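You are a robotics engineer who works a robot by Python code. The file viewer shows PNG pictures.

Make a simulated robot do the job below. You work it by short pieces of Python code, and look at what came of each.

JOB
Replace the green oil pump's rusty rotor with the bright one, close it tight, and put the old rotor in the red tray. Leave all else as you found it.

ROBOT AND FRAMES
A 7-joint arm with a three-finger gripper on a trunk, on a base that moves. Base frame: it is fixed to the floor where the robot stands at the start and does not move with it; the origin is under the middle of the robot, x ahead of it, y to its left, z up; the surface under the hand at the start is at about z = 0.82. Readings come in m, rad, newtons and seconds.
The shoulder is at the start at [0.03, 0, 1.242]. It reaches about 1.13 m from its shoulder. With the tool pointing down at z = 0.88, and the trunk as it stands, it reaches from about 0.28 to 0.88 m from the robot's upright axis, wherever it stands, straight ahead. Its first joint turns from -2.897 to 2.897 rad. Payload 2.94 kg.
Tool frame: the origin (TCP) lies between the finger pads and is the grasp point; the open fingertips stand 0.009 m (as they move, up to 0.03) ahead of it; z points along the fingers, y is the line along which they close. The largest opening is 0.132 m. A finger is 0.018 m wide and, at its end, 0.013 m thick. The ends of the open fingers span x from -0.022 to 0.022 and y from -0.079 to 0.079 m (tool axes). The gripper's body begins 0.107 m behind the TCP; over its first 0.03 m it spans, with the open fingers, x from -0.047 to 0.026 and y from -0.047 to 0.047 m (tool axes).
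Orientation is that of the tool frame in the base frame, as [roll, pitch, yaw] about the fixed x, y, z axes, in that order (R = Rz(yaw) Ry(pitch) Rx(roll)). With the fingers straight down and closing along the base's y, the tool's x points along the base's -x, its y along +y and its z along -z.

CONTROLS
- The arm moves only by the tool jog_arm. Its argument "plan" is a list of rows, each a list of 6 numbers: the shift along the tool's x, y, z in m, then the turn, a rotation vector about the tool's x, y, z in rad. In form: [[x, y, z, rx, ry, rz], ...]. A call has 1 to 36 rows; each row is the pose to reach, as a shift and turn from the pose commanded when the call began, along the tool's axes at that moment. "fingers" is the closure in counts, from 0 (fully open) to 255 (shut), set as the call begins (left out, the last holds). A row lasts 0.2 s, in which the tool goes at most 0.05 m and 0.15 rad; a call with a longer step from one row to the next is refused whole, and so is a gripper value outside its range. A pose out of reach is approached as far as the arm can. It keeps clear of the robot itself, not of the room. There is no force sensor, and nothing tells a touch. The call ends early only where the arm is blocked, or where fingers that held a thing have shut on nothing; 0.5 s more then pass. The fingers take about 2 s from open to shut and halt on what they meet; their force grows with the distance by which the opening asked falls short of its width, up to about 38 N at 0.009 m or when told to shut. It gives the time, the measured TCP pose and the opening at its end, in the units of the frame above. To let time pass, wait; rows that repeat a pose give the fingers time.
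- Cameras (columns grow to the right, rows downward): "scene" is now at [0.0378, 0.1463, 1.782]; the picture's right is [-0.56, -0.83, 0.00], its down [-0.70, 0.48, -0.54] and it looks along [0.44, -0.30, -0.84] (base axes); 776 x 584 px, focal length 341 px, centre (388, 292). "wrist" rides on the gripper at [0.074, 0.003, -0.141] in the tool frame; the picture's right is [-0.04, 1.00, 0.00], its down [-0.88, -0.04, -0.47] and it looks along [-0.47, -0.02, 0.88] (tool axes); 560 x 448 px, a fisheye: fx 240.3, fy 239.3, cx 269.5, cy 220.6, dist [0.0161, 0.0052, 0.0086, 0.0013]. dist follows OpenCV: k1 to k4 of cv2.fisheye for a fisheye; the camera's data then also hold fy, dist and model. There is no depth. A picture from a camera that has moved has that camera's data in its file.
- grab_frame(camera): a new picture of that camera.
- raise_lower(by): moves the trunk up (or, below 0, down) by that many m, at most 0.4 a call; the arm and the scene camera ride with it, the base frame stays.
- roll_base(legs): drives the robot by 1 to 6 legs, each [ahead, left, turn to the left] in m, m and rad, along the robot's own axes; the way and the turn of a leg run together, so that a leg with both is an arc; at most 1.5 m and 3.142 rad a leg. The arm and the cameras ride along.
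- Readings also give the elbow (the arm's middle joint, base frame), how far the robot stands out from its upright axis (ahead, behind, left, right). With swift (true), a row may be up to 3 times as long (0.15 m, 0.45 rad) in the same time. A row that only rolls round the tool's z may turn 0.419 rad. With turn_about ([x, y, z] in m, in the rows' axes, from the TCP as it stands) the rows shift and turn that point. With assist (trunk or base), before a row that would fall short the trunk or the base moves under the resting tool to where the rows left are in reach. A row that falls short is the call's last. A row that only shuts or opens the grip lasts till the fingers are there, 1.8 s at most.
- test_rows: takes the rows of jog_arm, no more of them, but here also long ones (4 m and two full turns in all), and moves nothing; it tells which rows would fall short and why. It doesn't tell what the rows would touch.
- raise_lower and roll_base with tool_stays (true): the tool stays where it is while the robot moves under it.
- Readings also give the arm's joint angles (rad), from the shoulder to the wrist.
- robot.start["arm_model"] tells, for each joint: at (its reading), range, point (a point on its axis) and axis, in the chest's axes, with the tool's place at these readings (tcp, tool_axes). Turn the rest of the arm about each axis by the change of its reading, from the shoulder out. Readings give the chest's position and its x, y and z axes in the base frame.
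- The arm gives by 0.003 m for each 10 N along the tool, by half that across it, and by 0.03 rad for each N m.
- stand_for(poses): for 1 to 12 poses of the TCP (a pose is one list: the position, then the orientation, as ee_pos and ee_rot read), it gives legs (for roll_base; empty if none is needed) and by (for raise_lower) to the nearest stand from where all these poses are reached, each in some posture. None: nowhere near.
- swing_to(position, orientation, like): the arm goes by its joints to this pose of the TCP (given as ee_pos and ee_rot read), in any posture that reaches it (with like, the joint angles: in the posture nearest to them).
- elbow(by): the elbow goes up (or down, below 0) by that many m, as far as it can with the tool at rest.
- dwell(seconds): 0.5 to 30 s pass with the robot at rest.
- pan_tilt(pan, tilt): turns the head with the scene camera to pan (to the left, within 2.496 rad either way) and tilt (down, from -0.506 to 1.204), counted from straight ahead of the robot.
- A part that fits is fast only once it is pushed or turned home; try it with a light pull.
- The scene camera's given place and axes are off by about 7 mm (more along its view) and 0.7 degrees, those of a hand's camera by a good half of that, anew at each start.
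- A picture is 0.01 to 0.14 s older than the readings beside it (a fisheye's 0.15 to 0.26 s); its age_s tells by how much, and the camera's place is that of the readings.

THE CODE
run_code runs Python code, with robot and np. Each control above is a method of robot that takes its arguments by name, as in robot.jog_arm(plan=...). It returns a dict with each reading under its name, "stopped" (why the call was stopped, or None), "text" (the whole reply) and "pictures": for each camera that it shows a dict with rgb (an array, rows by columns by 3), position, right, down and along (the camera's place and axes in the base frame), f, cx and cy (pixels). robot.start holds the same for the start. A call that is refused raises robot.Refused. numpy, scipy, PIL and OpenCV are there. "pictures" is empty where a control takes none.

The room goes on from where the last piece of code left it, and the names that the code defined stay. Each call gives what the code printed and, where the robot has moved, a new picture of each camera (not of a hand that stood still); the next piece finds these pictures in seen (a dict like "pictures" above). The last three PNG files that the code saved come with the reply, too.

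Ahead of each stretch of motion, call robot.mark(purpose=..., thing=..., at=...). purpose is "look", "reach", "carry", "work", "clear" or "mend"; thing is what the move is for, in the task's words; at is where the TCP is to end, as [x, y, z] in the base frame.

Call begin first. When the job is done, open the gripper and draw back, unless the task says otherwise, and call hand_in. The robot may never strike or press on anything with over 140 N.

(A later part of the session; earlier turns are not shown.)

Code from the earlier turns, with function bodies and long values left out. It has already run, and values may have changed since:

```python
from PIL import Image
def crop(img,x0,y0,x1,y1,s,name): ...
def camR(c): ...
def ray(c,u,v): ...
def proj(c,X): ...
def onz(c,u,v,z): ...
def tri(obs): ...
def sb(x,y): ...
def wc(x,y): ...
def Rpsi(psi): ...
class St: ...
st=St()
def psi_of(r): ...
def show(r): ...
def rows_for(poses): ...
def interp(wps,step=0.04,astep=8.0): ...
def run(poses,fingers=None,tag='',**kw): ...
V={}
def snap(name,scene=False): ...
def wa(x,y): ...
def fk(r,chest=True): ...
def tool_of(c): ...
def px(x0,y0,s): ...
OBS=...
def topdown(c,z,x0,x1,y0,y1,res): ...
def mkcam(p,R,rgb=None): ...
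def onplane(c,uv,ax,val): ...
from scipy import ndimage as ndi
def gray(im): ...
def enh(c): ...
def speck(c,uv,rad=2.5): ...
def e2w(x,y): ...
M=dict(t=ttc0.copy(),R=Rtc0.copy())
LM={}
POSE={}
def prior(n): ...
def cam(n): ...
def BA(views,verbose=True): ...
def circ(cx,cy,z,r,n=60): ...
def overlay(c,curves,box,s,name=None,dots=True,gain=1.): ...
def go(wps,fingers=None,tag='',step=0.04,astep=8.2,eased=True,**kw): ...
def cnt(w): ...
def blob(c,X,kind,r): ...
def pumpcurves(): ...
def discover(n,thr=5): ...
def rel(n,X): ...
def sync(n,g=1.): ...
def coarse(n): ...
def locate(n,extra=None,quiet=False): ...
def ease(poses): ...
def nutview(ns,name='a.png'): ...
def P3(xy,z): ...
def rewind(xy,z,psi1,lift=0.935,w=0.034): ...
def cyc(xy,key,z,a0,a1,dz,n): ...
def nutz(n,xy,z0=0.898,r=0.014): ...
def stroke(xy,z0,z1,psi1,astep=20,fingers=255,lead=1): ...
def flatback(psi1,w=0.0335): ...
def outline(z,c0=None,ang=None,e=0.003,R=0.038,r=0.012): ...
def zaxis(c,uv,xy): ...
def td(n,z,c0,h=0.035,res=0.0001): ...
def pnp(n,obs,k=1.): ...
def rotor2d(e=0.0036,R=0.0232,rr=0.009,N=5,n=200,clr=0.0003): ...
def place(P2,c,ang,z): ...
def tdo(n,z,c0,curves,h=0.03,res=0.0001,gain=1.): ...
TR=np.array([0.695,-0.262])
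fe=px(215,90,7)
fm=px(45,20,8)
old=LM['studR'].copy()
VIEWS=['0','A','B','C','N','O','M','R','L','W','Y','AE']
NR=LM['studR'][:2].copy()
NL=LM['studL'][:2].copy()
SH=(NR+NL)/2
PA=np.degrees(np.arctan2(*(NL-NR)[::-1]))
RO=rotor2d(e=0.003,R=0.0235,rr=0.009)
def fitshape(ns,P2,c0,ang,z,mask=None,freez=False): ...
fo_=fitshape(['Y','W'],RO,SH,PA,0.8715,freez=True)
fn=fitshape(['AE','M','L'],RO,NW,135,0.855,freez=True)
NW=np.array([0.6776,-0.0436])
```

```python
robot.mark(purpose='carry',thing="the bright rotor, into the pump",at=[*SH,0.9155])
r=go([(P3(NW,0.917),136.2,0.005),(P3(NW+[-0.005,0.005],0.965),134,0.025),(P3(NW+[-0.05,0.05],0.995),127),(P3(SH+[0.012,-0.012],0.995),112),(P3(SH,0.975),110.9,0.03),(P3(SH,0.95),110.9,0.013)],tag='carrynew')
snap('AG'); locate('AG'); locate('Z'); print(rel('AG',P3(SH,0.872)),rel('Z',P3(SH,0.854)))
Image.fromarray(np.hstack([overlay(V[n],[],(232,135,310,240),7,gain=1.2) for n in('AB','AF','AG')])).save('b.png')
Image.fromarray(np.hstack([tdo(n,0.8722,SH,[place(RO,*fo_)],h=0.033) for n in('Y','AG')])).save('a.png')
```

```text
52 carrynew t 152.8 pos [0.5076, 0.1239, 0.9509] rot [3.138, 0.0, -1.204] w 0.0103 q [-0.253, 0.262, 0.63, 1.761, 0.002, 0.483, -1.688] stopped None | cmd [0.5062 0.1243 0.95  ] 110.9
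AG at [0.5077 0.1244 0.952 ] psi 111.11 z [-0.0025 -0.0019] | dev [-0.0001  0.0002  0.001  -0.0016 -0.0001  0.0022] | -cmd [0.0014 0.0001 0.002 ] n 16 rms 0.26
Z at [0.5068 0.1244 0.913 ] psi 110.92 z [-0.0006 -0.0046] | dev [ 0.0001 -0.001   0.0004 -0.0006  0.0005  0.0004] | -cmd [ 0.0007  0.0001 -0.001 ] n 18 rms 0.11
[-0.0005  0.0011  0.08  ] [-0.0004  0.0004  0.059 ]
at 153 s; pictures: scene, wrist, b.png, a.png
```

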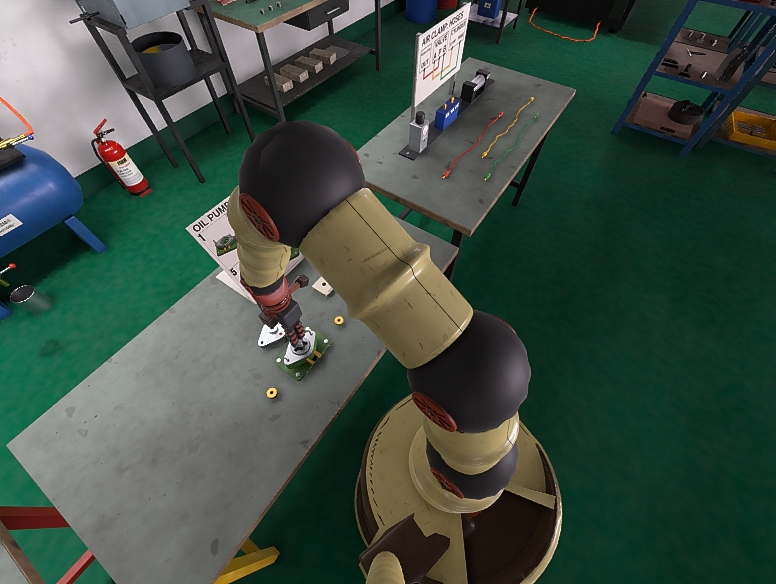

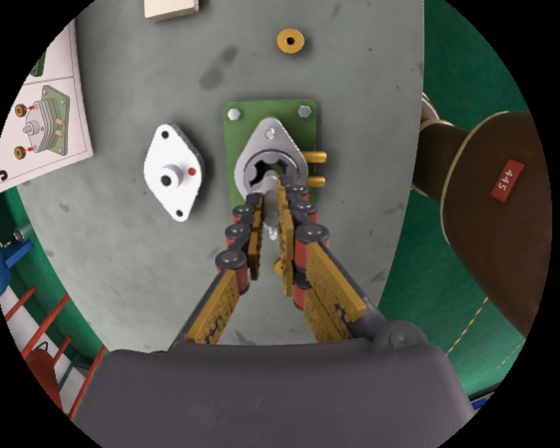

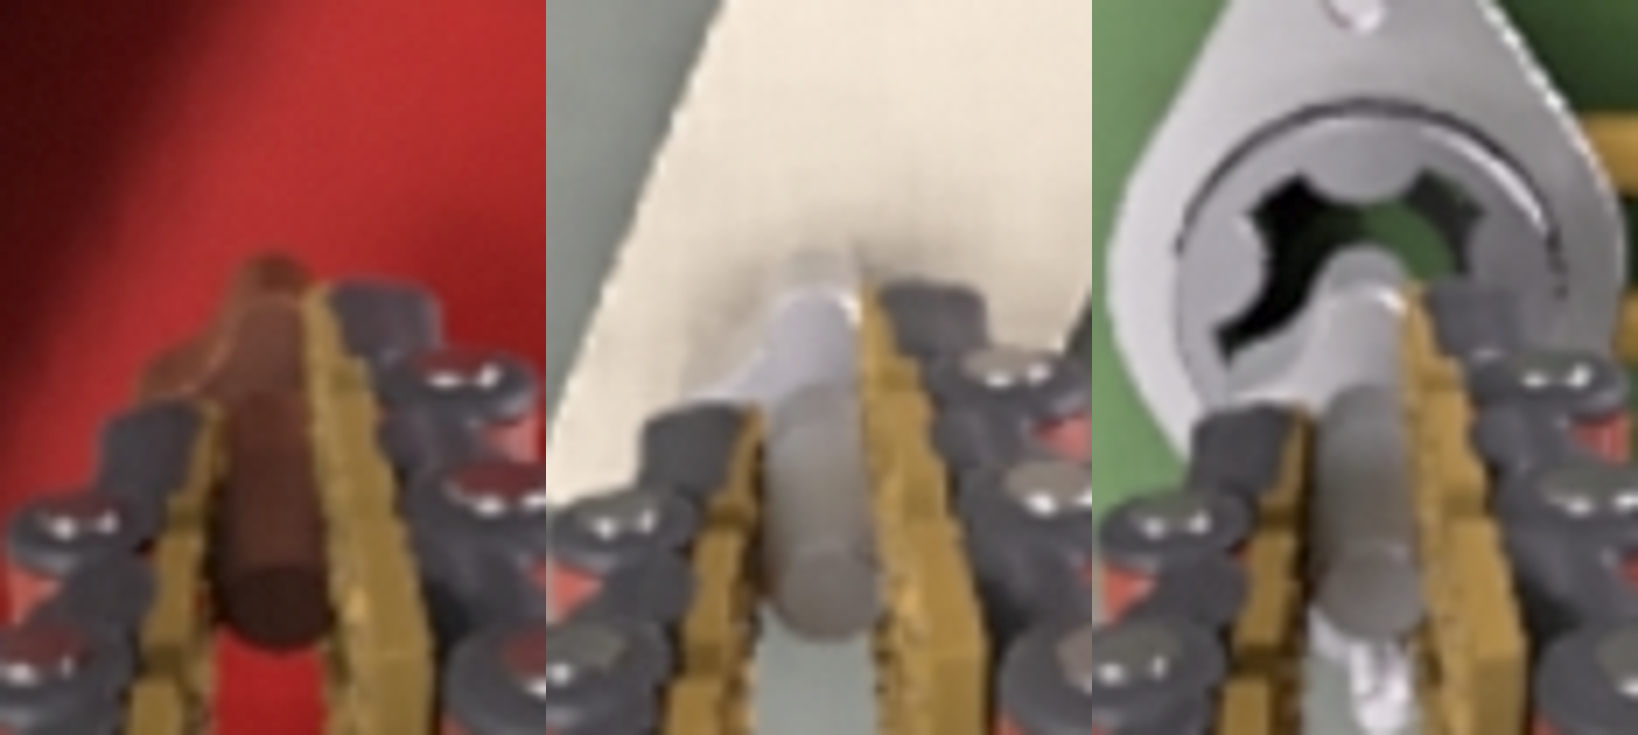

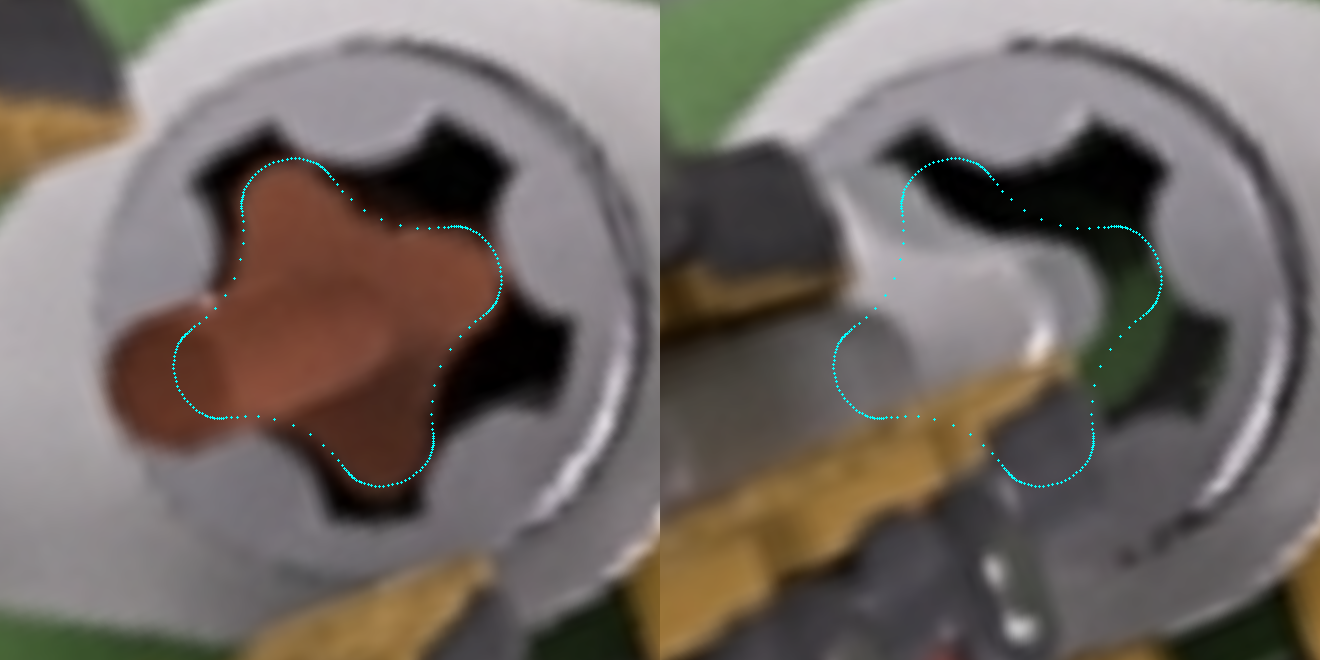

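```python
def syncpt(n,ptool,g=1.,gz=1.):
    p,R=POSE[n]; X=p+R@np.array(ptool); st.p=st.p+np.array([g,g,gz])*(np.array([X[0],X[1],p[2]])-st.p); return X
RT=np.array([-0.0003,0.0004,0.064])
print(syncpt('AG',RT,0.7,0.7)[:2]-SH)
r=go([(P3(SH,0.937),110.9,0.0075)],tag='lower')
snap('AH'); locate('AH'); print(rel('AH',P3(SH,0.872)))
Image.fromarray(np.hstack([overlay(V[n],[],(235,140,305,210),11,gain=1.2) for n in('AH',)])).save('b.png')
Image.fromarray(np.hstack([tdo(n,0.8722,SH,[place(RO,*fo_)],h=0.033) for n in('Z','AH')])).save('a.png')
```

```text
[0.0008 0.0001]
53 lower t 154.1 pos [0.5072, 0.1258, 0.9358] rot [3.138, 0.0, -1.204] w 0.0103 q [-0.255, 0.284, 0.644, 1.752, 0.002, 0.457, -1.686] stopped None | cmd [0.5062 0.1243 0.937 ] 110.9
AH at [0.5055 0.1251 0.9362] psi 111.09 z [-0.0029 -0.0016] | dev [-0.0017 -0.0004  0.0004 -0.0008 -0.0005  0.0009] | -cmd [-0.0007  0.0008 -0.0008] n 16 rms 0.13
[ 0.0009 -0.0006  0.0642]
at 154 s; pictures: scene, wrist, b.png, a.png
```

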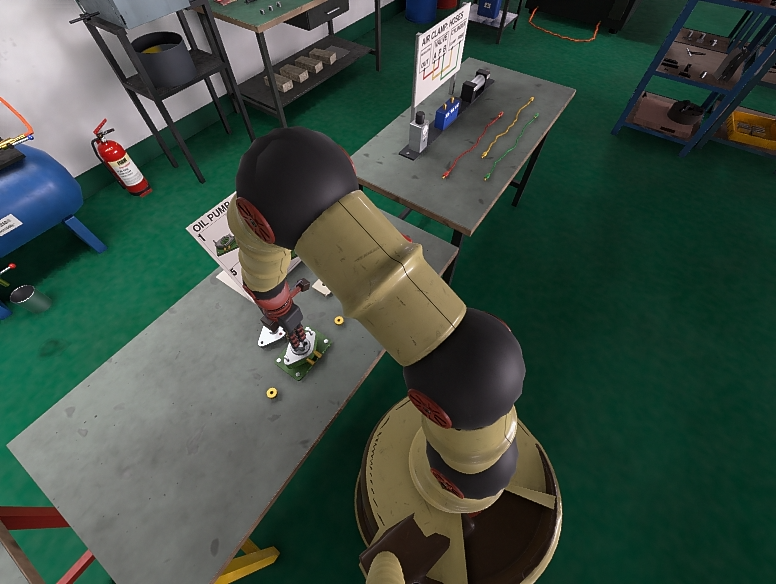

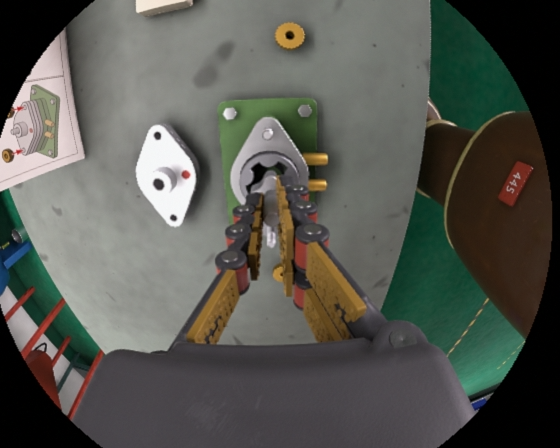

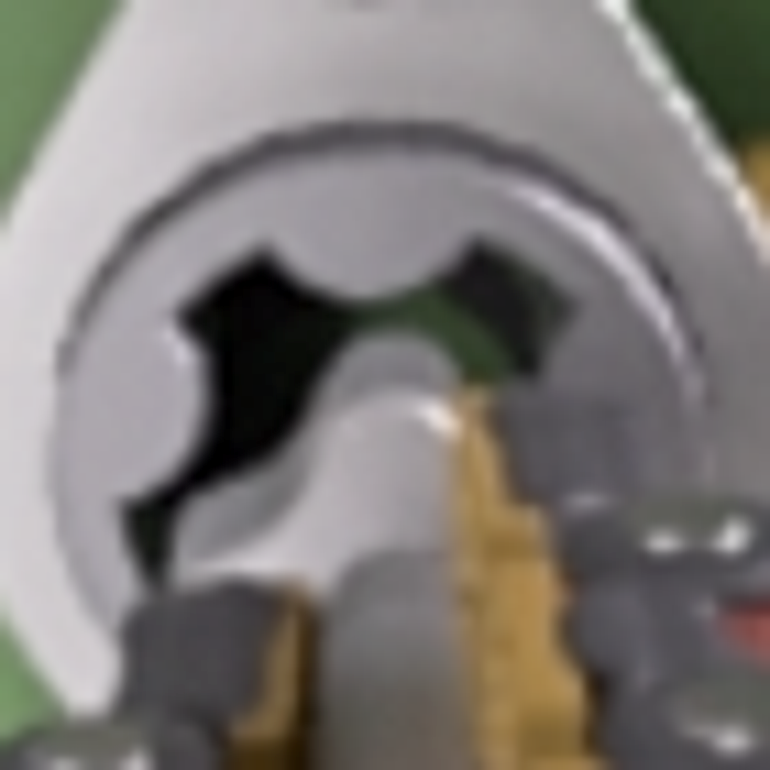

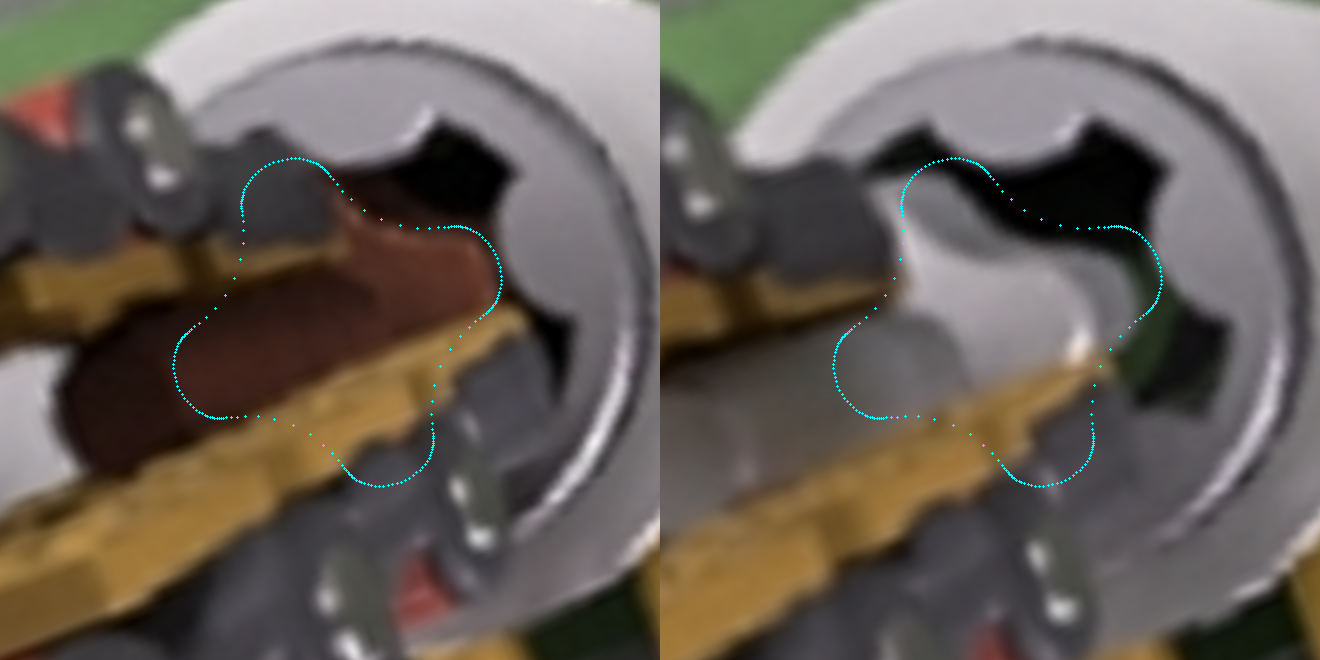

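```python
st.p=st.p-[0.0014,-0.001,0]
r=go([(P3(SH,0.936),110.9,0.0075)],tag='align')
snap('AI'); locate('AI'); print(rel('AI',P3(SH,0.872)))
Image.fromarray(np.hstack([tdo(n,0.8722,SH,[place(RO,*fo_)],h=0.033) for n in('AH','AI')])).save('a.png')
```

```text
54 align t 155.0 pos [0.508, 0.1241, 0.9351] rot [3.138, 0.0, -1.204] w 0.0103 q [-0.251, 0.286, 0.644, 1.749, 0.002, 0.457, -1.689] stopped None | cmd [0.5062 0.1243 0.936 ] 110.9
AI at [0.5084 0.1237 0.9351] psi 111.11 z [-0.0025 -0.0021] | dev [ 0.0005 -0.0002 -0.0002 -0.0014 -0.0005  0.0005] | -cmd [ 0.0022 -0.0006 -0.0009] n 17 rms 0.11
[-0.0014  0.0016  0.0631]
at 155 s; pictures: scene, wrist, a.png
```

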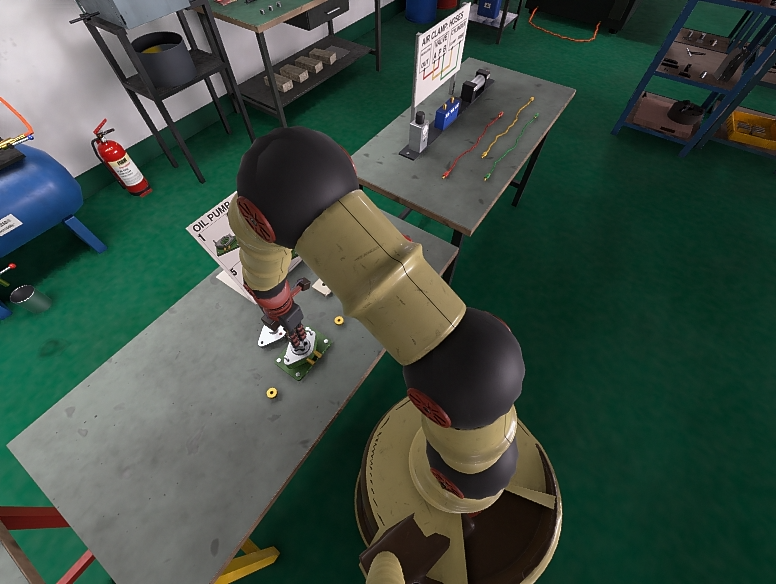

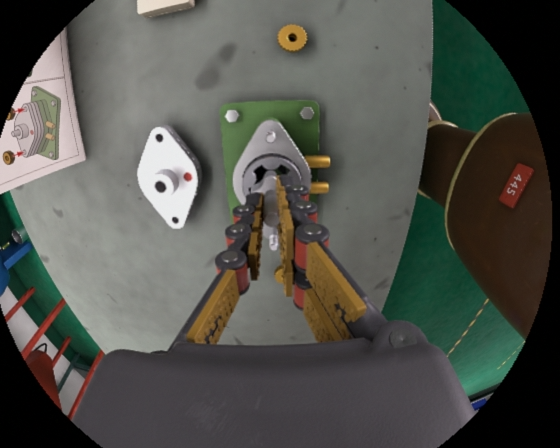

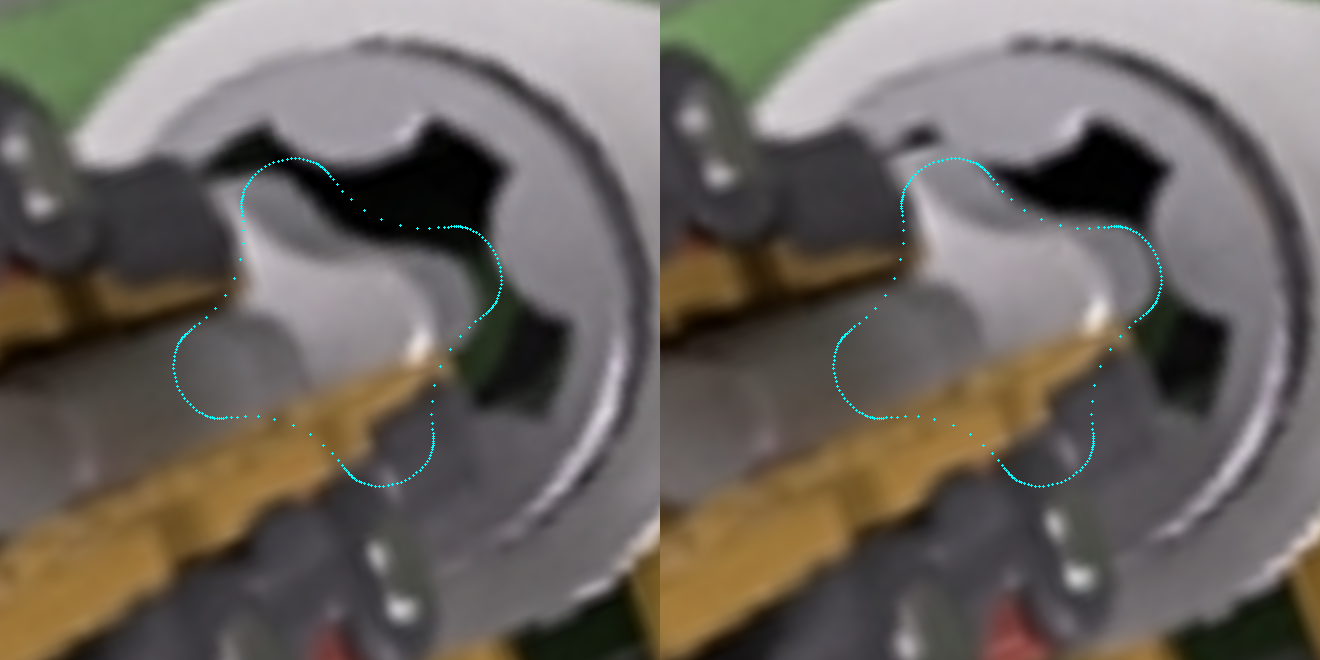

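```python
st.p=st.p-[-0.0008,0.0004,0]
r=go([(P3(SH,0.9352),110.9,0.002),(P3(SH,0.9295),110.9,0.002)],tag='enter')
snap('AJ'); locate('AJ'); print(rel('AJ',P3(SH,0.872)))
Image.fromarray(np.hstack([tdo(n,0.8722,SH,[place(RO,*fo_)],h=0.033) for n in('AI','AJ')])).save('a.png')
```

```text
55 enter t 156.3 pos [0.508, 0.1232, 0.929] rot [3.138, 0.0, -1.204] w 0.0103 q [-0.253, 0.297, 0.651, 1.745, 0.002, 0.445, -1.688] stopped None | cmd [0.5062 0.1243 0.9295] 110.9
AJ at [0.5074 0.1234 0.9283] psi 111.1 z [-0.0027 -0.0017] | dev [-0.0002  0.0003 -0.0008 -0.001  -0.0004  0.0013] | -cmd [ 0.0012 -0.0009 -0.0012] n 16 rms 0.27
[-0.0013  0.0006  0.0563]
at 156 s; pictures: scene, wrist, a.png
```

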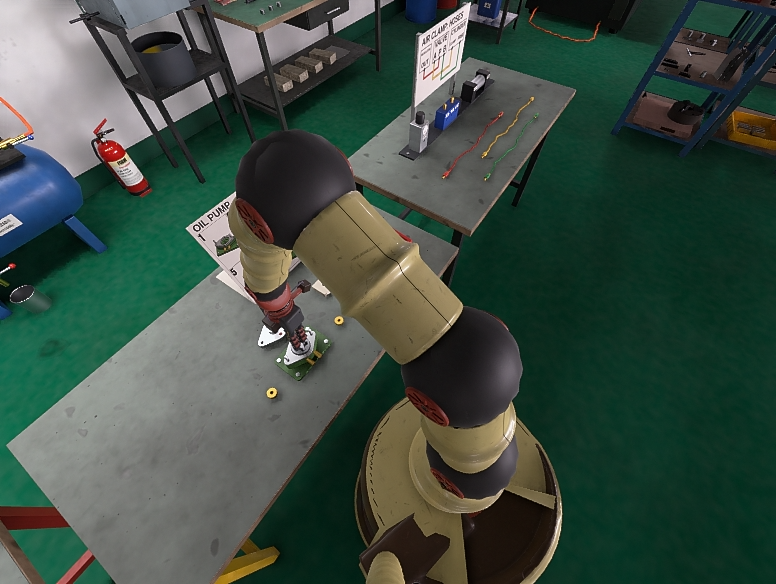

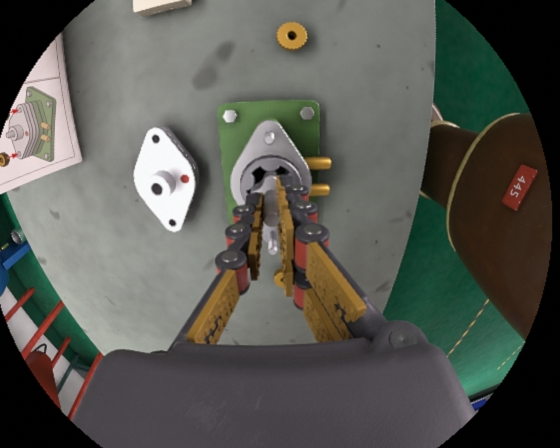

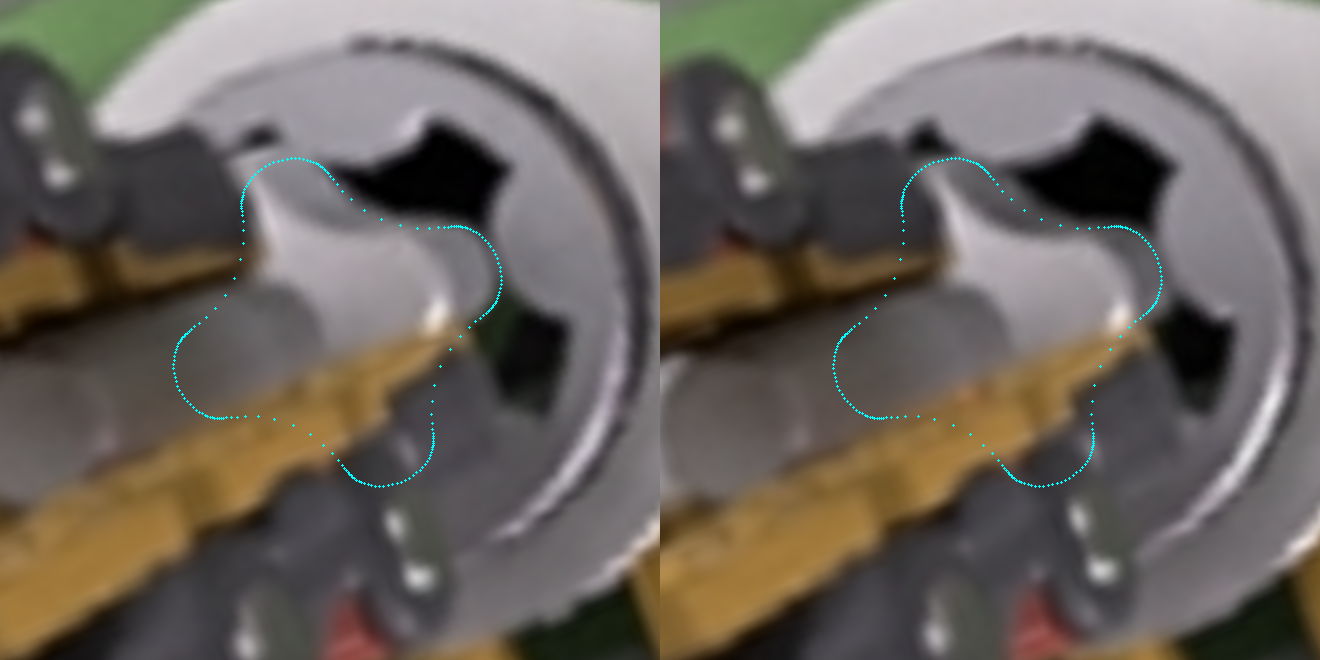

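```python
st.p=st.p-[-0.0004,0.0005,0]
r=go([(P3(SH,0.9215),110.9,0.003)],tag='in')
snap('AK'); locate('AK'); print(rel('AK',P3(SH,0.86)))
if POSE['AK'][0][2]<0.9228:
    robot.mark(purpose='work',thing="press the bright rotor home",at=[*SH,0.9155])
    r=go([(P3(SH,0.9125),110.9,0.003)],tag='home')
    snap('AL'); locate('AL'); print(rel('AL',P3(SH,0.86)))
    Image.fromarray(np.hstack([tdo(n,0.8722,SH,[place(RO,*fo_)],h=0.033) for n in('Z','AL')])).save('a.png')
    Image.fromarray(np.hstack([overlay(V[n],[],(232,135,310,240),7,gain=1.2) for n in('AG','AK','AL')])).save('b.png')
```

```text
56 in t 157.4 pos [0.5073, 0.1242, 0.9192] rot [-3.141, 0.005, -1.203] w 0.0103 q [-0.25, 0.311, 0.658, 1.738, 0.012, 0.431, -1.7] stopped None | cmd [0.5062 0.1243 0.9215] 110.9
AK at [0.5075 0.1235 0.9204] psi 111.1 z [-0.0031  0.0019] | dev [ 0.0002 -0.0006  0.0004 -0.003   0.0009  0.0007] | -cmd [ 0.0012 -0.0008 -0.0011] n 18 rms 0.13
[-0.001   0.0007  0.0604]
57 home t 158.5 pos [0.5074, 0.1244, 0.9156] rot [3.14, 0.001, -1.203] w 0.0103 q [-0.253, 0.325, 0.66, 1.73, 0.002, 0.426, -1.688] stopped None | cmd [0.5062 0.1243 0.9125] 110.9
AL at [0.5074 0.1238 0.9153] psi 111.09 z [-0.001  -0.0017] | dev [ 0.0002 -0.0005 -0.0006 -0.0012 -0.0023 -0.0005] | -cmd [ 0.0012 -0.0005  0.0028] n 18 rms 0.16
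[-0.001   0.0008  0.0553]
at 159 s; pictures: scene, wrist, a.png, b.png
```

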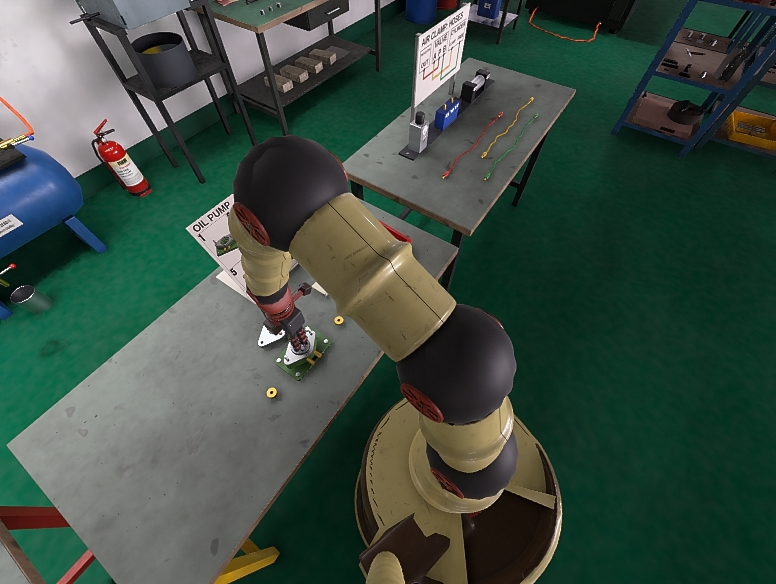

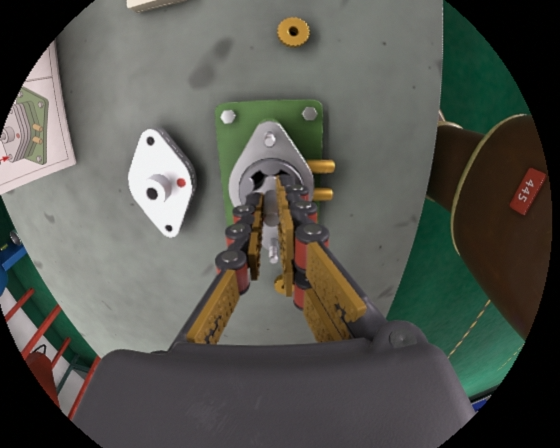

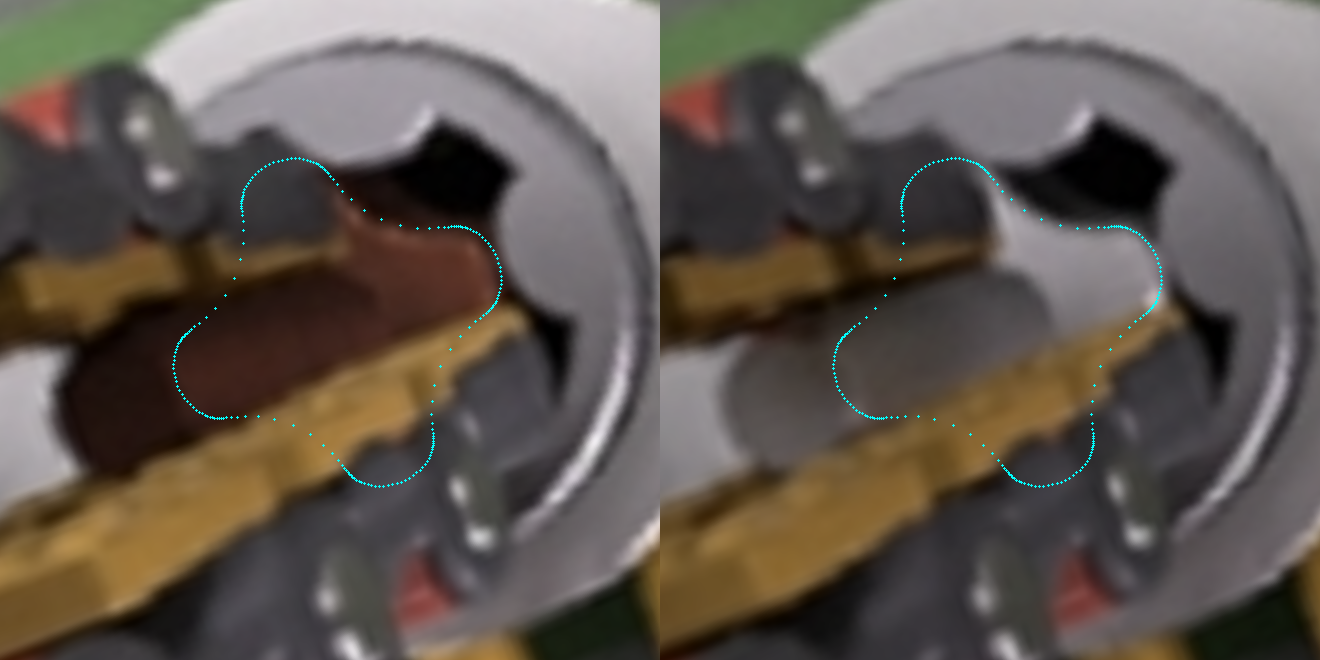

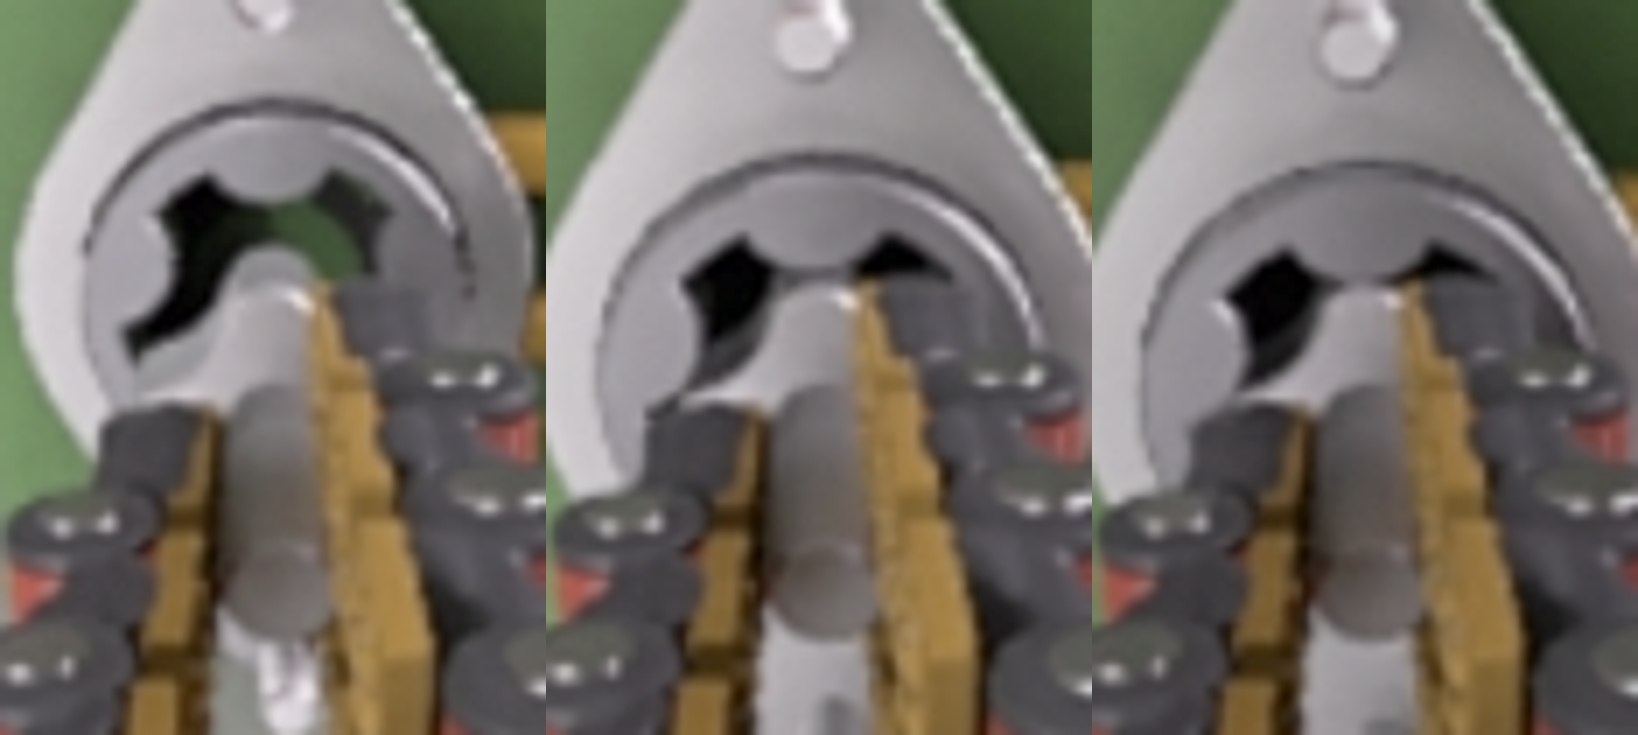

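```python
robot.mark(purpose='clear',thing="the bright rotor",at=[*SH,0.955])
r=run([(P3(SH,0.9155),110.9)]*3+[(P3(SH,0.925),110.9),(P3(SH,0.955),110.9)],fingers=cnt(0.04),tag='release')
snap('AM'); locate('AM'); locate('X'); locate('T'); locate('U')
PC=POSE['X'][0][:2].copy()
robot.mark(purpose='reach',thing="the pump's cover",at=[*PC,0.87])
r=go([(P3(SH+[0.015,0.005],0.962),110.9),(P3(PC-[0.012,0.004],0.955),110.9),(P3(PC,0.925),110.9),(P3(PC,0.90),110.9)],tag='toCover')
snap('AN'); locate('AN')
Image.fromarray(np.hstack([overlay(cam(n),[circ(*SH,0.9116,0.0055,24),place(RO,*fo_)],(355,140,460,260),6,gain=1.2) for n in('W','AN')])).save('b.png')
Image.fromarray(np.hstack([tdo(n,0.8722,SH,[place(RO,*fo_)],h=0.033) for n in('Y','AM')])).save('a.png')
_=overlay(cam('AN'),[circ(*PC,0.8535,0.015),outline(0.8355,PC,R=0.0365,r=0.011)],(215,110,330,260),7,'c.png')
```

```text
58 release t 160.7 pos [0.5058, 0.124, 0.9521] rot [3.138, 0.001, -1.203] w 0.04 q [-0.253, 0.286, 0.579, 1.794, 0.0, 0.48, -1.686] stopped None | cmd [0.5062 0.1243 0.955 ] 110.9
AM at [0.5069 0.1237 0.9532] psi 111.09 z [-0.0044 -0.003 ] | dev [ 0.0002 -0.001   0.0009 -0.0025  0.0001  0.0011] | -cmd [ 0.0007 -0.0006 -0.0018] n 20 rms 0.15
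X at [0.616  0.1651 0.8695] psi 110.91 z [-0.0013 -0.0041] | dev [ 0.0008 -0.0006  0.0004 -0.0016  0.0016 -0.0006] | -cmd [ 0.001   0.0001 -0.0005] n 12 rms 0.15
T at [0.5064 0.125  0.9141] psi 110.87 z [-0.001  -0.0045] | dev [-0.0001 -0.0006  0.     -0.0016  0.0008 -0.0006] | -cmd [ 0.0004  0.0006 -0.0009] n 20 rms 0.13
U at [0.5061 0.1226 0.9764] psi 110.9 z [-0.0022 -0.0047] | dev [-0.0006 -0.0008 -0.0001 -0.0022  0.0009 -0.0014] | -cmd [ 0.0001 -0.0018 -0.0016] n 21 rms 0.16
59 toCover t 163.0 pos [0.6153, 0.1649, 0.9002] rot [3.138, 0.001, -1.203] w 0.04 q [-0.276, 0.59, 0.503, 1.47, 0.0, 0.578, -1.663] stopped None | cmd [0.616  0.1651 0.9   ] 110.9
AN at [0.615  0.1649 0.8985] psi 111.12 z [-0.0062 -0.003 ] | dev [-0.0006 -0.0006 -0.0012 -0.0022  0.0014  0.0016] | -cmd [-0.001  -0.0002 -0.0015] n 14 rms 0.22
at 163 s; pictures: scene, wrist, b.png, a.png, c.png
```

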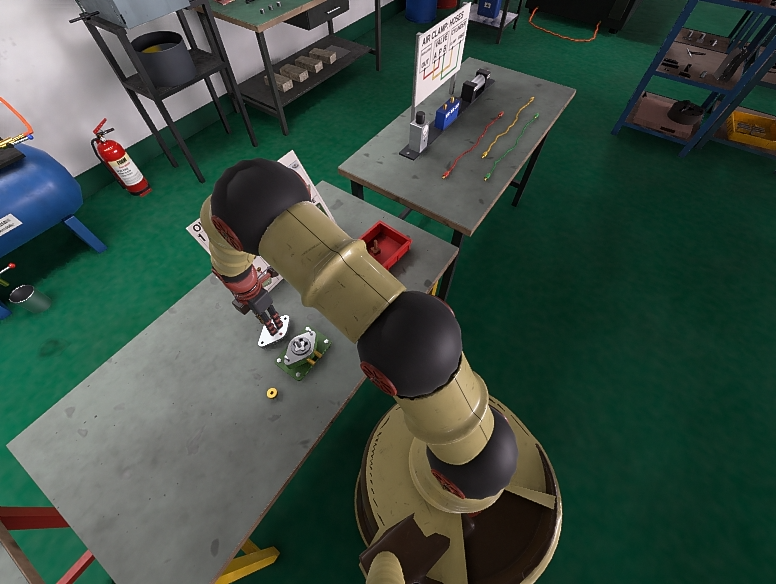

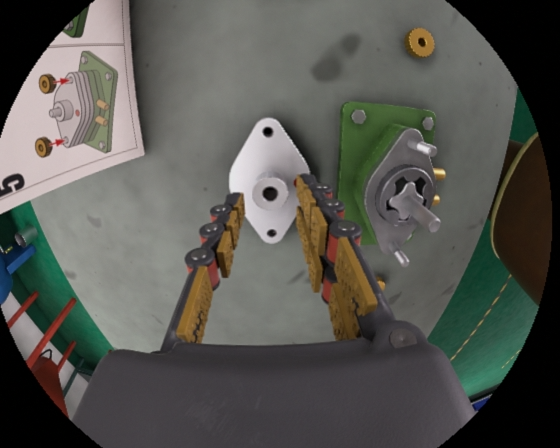

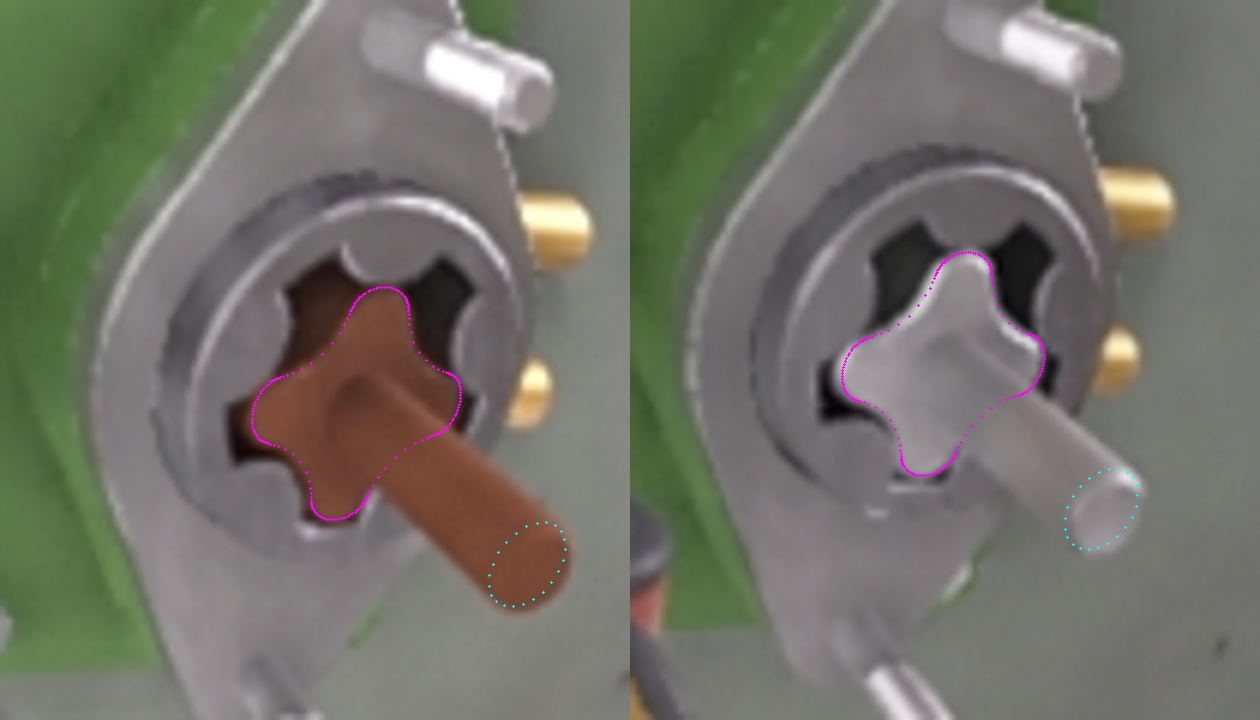

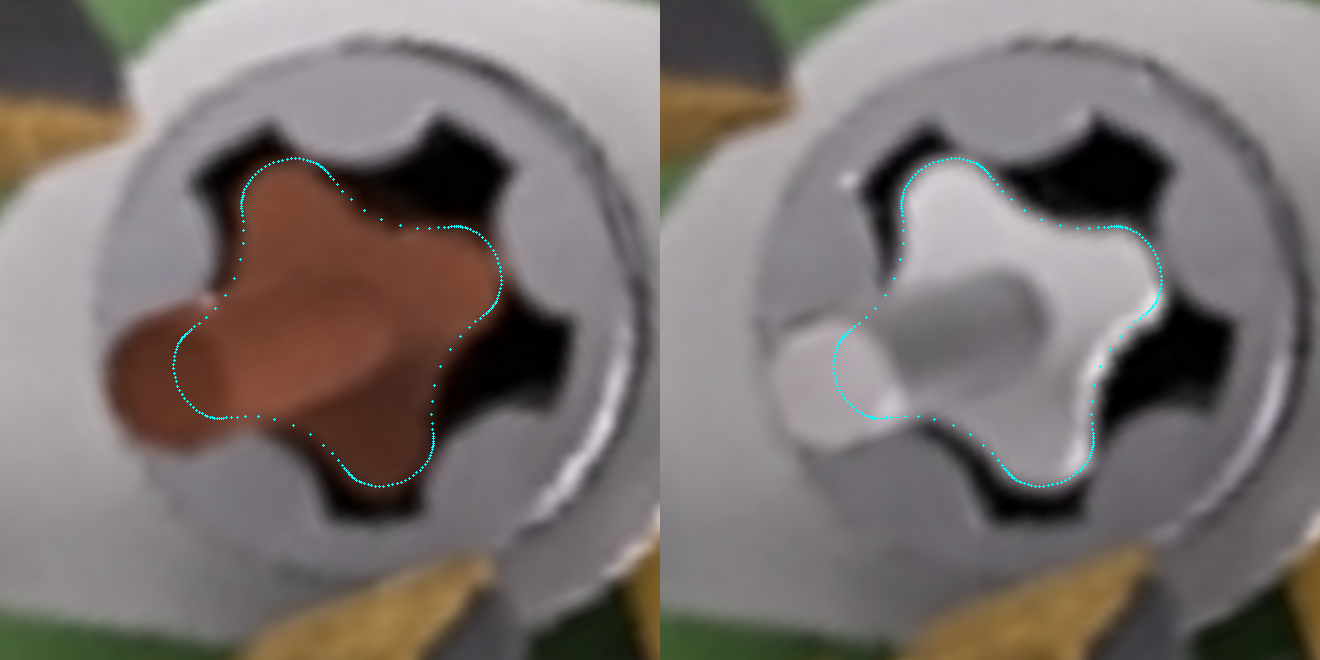

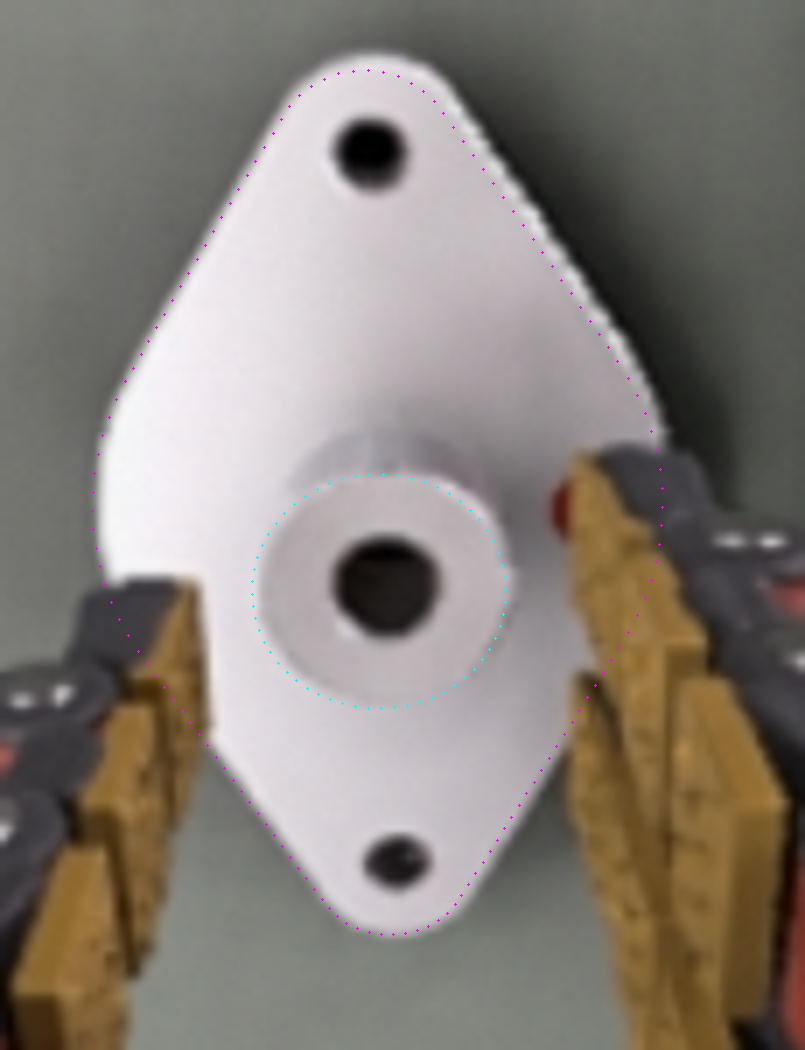

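```python
PC=PC+[-0.0004,-0.0006]
r=go([(P3(PC,0.8705),110.7)],step=0.0105,tag='down')
snap('AOa'); locate('AOa'); print(rel('AOa',P3(PC,0.845)))
sync('AOa',0.4)
r=run([(P3(PC,0.870),110.7)]*4,fingers=255,tag='grip')
snap('AO'); locate('AO'); print(rel('AO',P3(PC,0.845)))
Image.fromarray(np.hstack([overlay(V[n],[],(215,110,330,270),6) for n in('X','AO')])).save('b.png')
```

```text
60 down t 164.3 pos [0.6147, 0.1647, 0.869] rot [3.135, 0.001, -1.21] w 0.04 q [-0.274, 0.639, 0.518, 1.443, 0.0, 0.539, -1.656] stopped None | cmd [0.6156 0.1645 0.8705] 110.7
AOa at [0.6145 0.1644 0.869 ] psi 111.11 z [-0.0044 -0.0032] | dev [-0.0005 -0.0006  0.0001 -0.0013 -0.0027  0.009 ] | -cmd [-0.0011 -0.0001 -0.0015] n 11 rms 0.26
[ 0.0003 -0.0012  0.0239]
61 grip t 166.3 pos [0.6167, 0.1651, 0.8695] rot [-3.14, 0.005, -1.212] w 0.0291 q [-0.271, 0.635, 0.522, 1.447, 0.009, 0.532, -1.669] stopped None | cmd [0.6156 0.1645 0.87  ] 110.7
AO at [0.6155 0.1636 0.8693] psi 110.59 z [-0.0016  0.003 ] | dev [-0.001  -0.0011 -0.0007 -0.0015  0.0002  0.0009] | -cmd [-0.0002 -0.0008 -0.0007] n 12 rms 0.2
[-0.0006 -0.0004  0.0243]
at 166 s; pictures: scene, wrist, b.png
```

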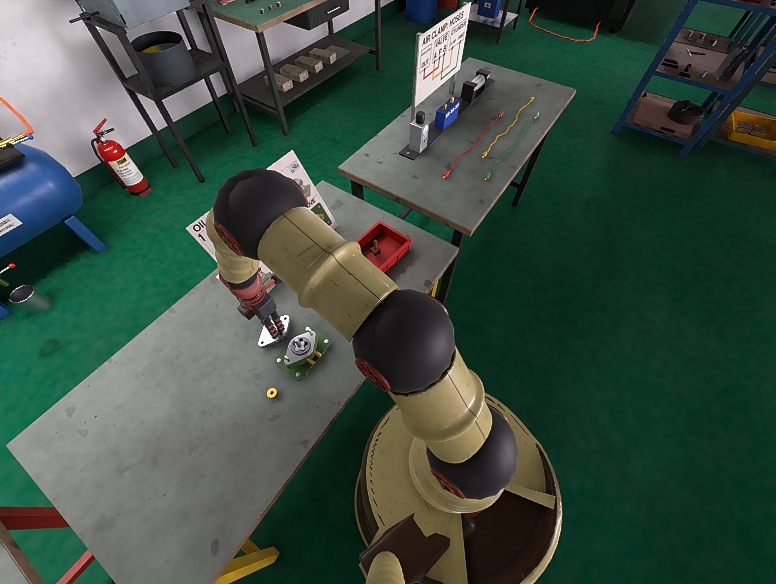

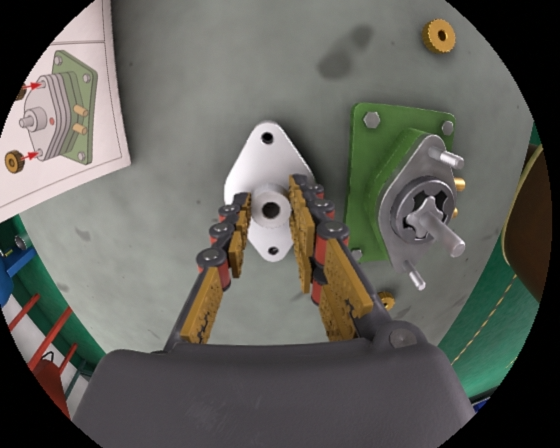

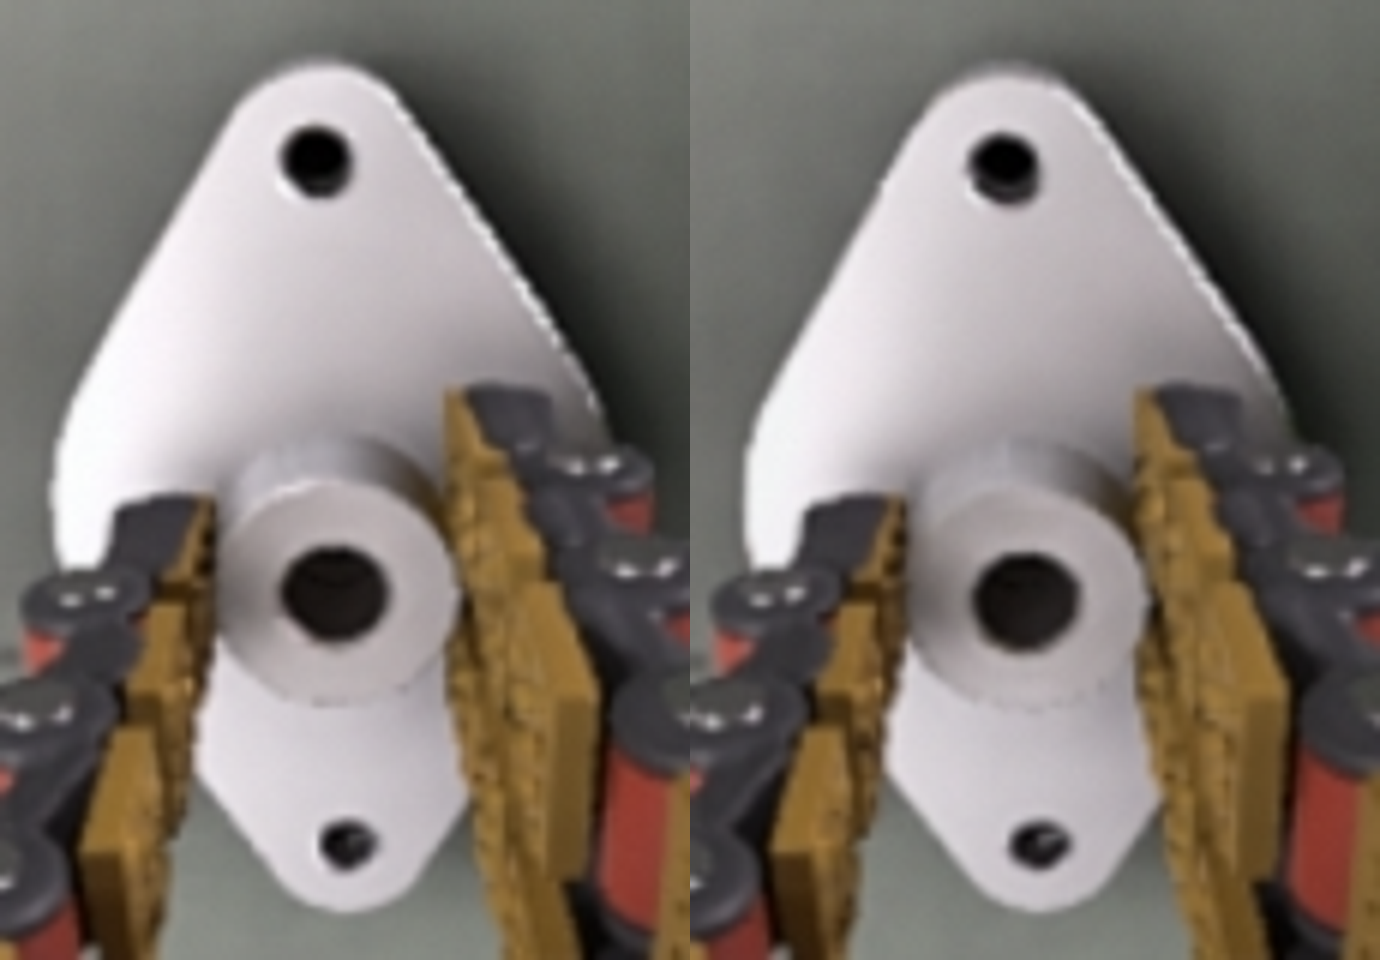

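```python
robot.mark(purpose='carry',thing="the pump's cover, onto the pump",at=[*SH,0.914])
r=go([(P3(PC,0.885),110.7,0.015),(P3(PC-[0.003,0.001],0.955),110.7),(P3(PC-[0.02,0.007],0.988),110.6),(P3(SH+[0.008,0.003],0.988),110.5,0.035),(P3(SH,0.978),110.4),(P3(SH,0.959),110.4,0.0095)],tag='carrycover')
snap('AP'); locate('AP'); print(rel('AP',P3(SH,0.9116)),rel('T',P3(SH,0.872)))
CT=mkcam(M['t'],M['R'])
def intool(n,X): p,R=POSE[n]; return (np.array(X)-p)@R
ref=[intool('T',np.vstack([circ(*NR,0.8803,0.0046,24),circ(*NL,0.8803,0.0046,24),circ(*SH,0.8983,0.0065,30),outline(0.8803,R=0.037,r=0.0115)]))]
Image.fromarray(np.hstack([overlay(dict(CT,rgb=V[n]['rgb']),ref,(215,110,330,270),6) for n in('W','AP')])).save('b.png')
```

```text
62 carrycover t 168.8 pos [0.506, 0.1229, 0.9576] rot [3.141, -0.002, -1.21] w 0.0291 q [-0.253, 0.267, 0.588, 1.796, -0.005, 0.487, -1.672] stopped None | cmd [0.5062 0.1243 0.959 ] 110.4
AP at [0.5061 0.122  0.9584] psi 110.56 z [-0.0035 -0.0048] | dev [ 0.     -0.001   0.0004 -0.0027  0.0021 -0.001 ] | -cmd [-0.0001 -0.0023 -0.0006] n 18 rms 0.23
[-0.0022 -0.0011  0.0468] [0.0004 0.0003 0.0421]
at 169 s; pictures: scene, wrist, b.png
```

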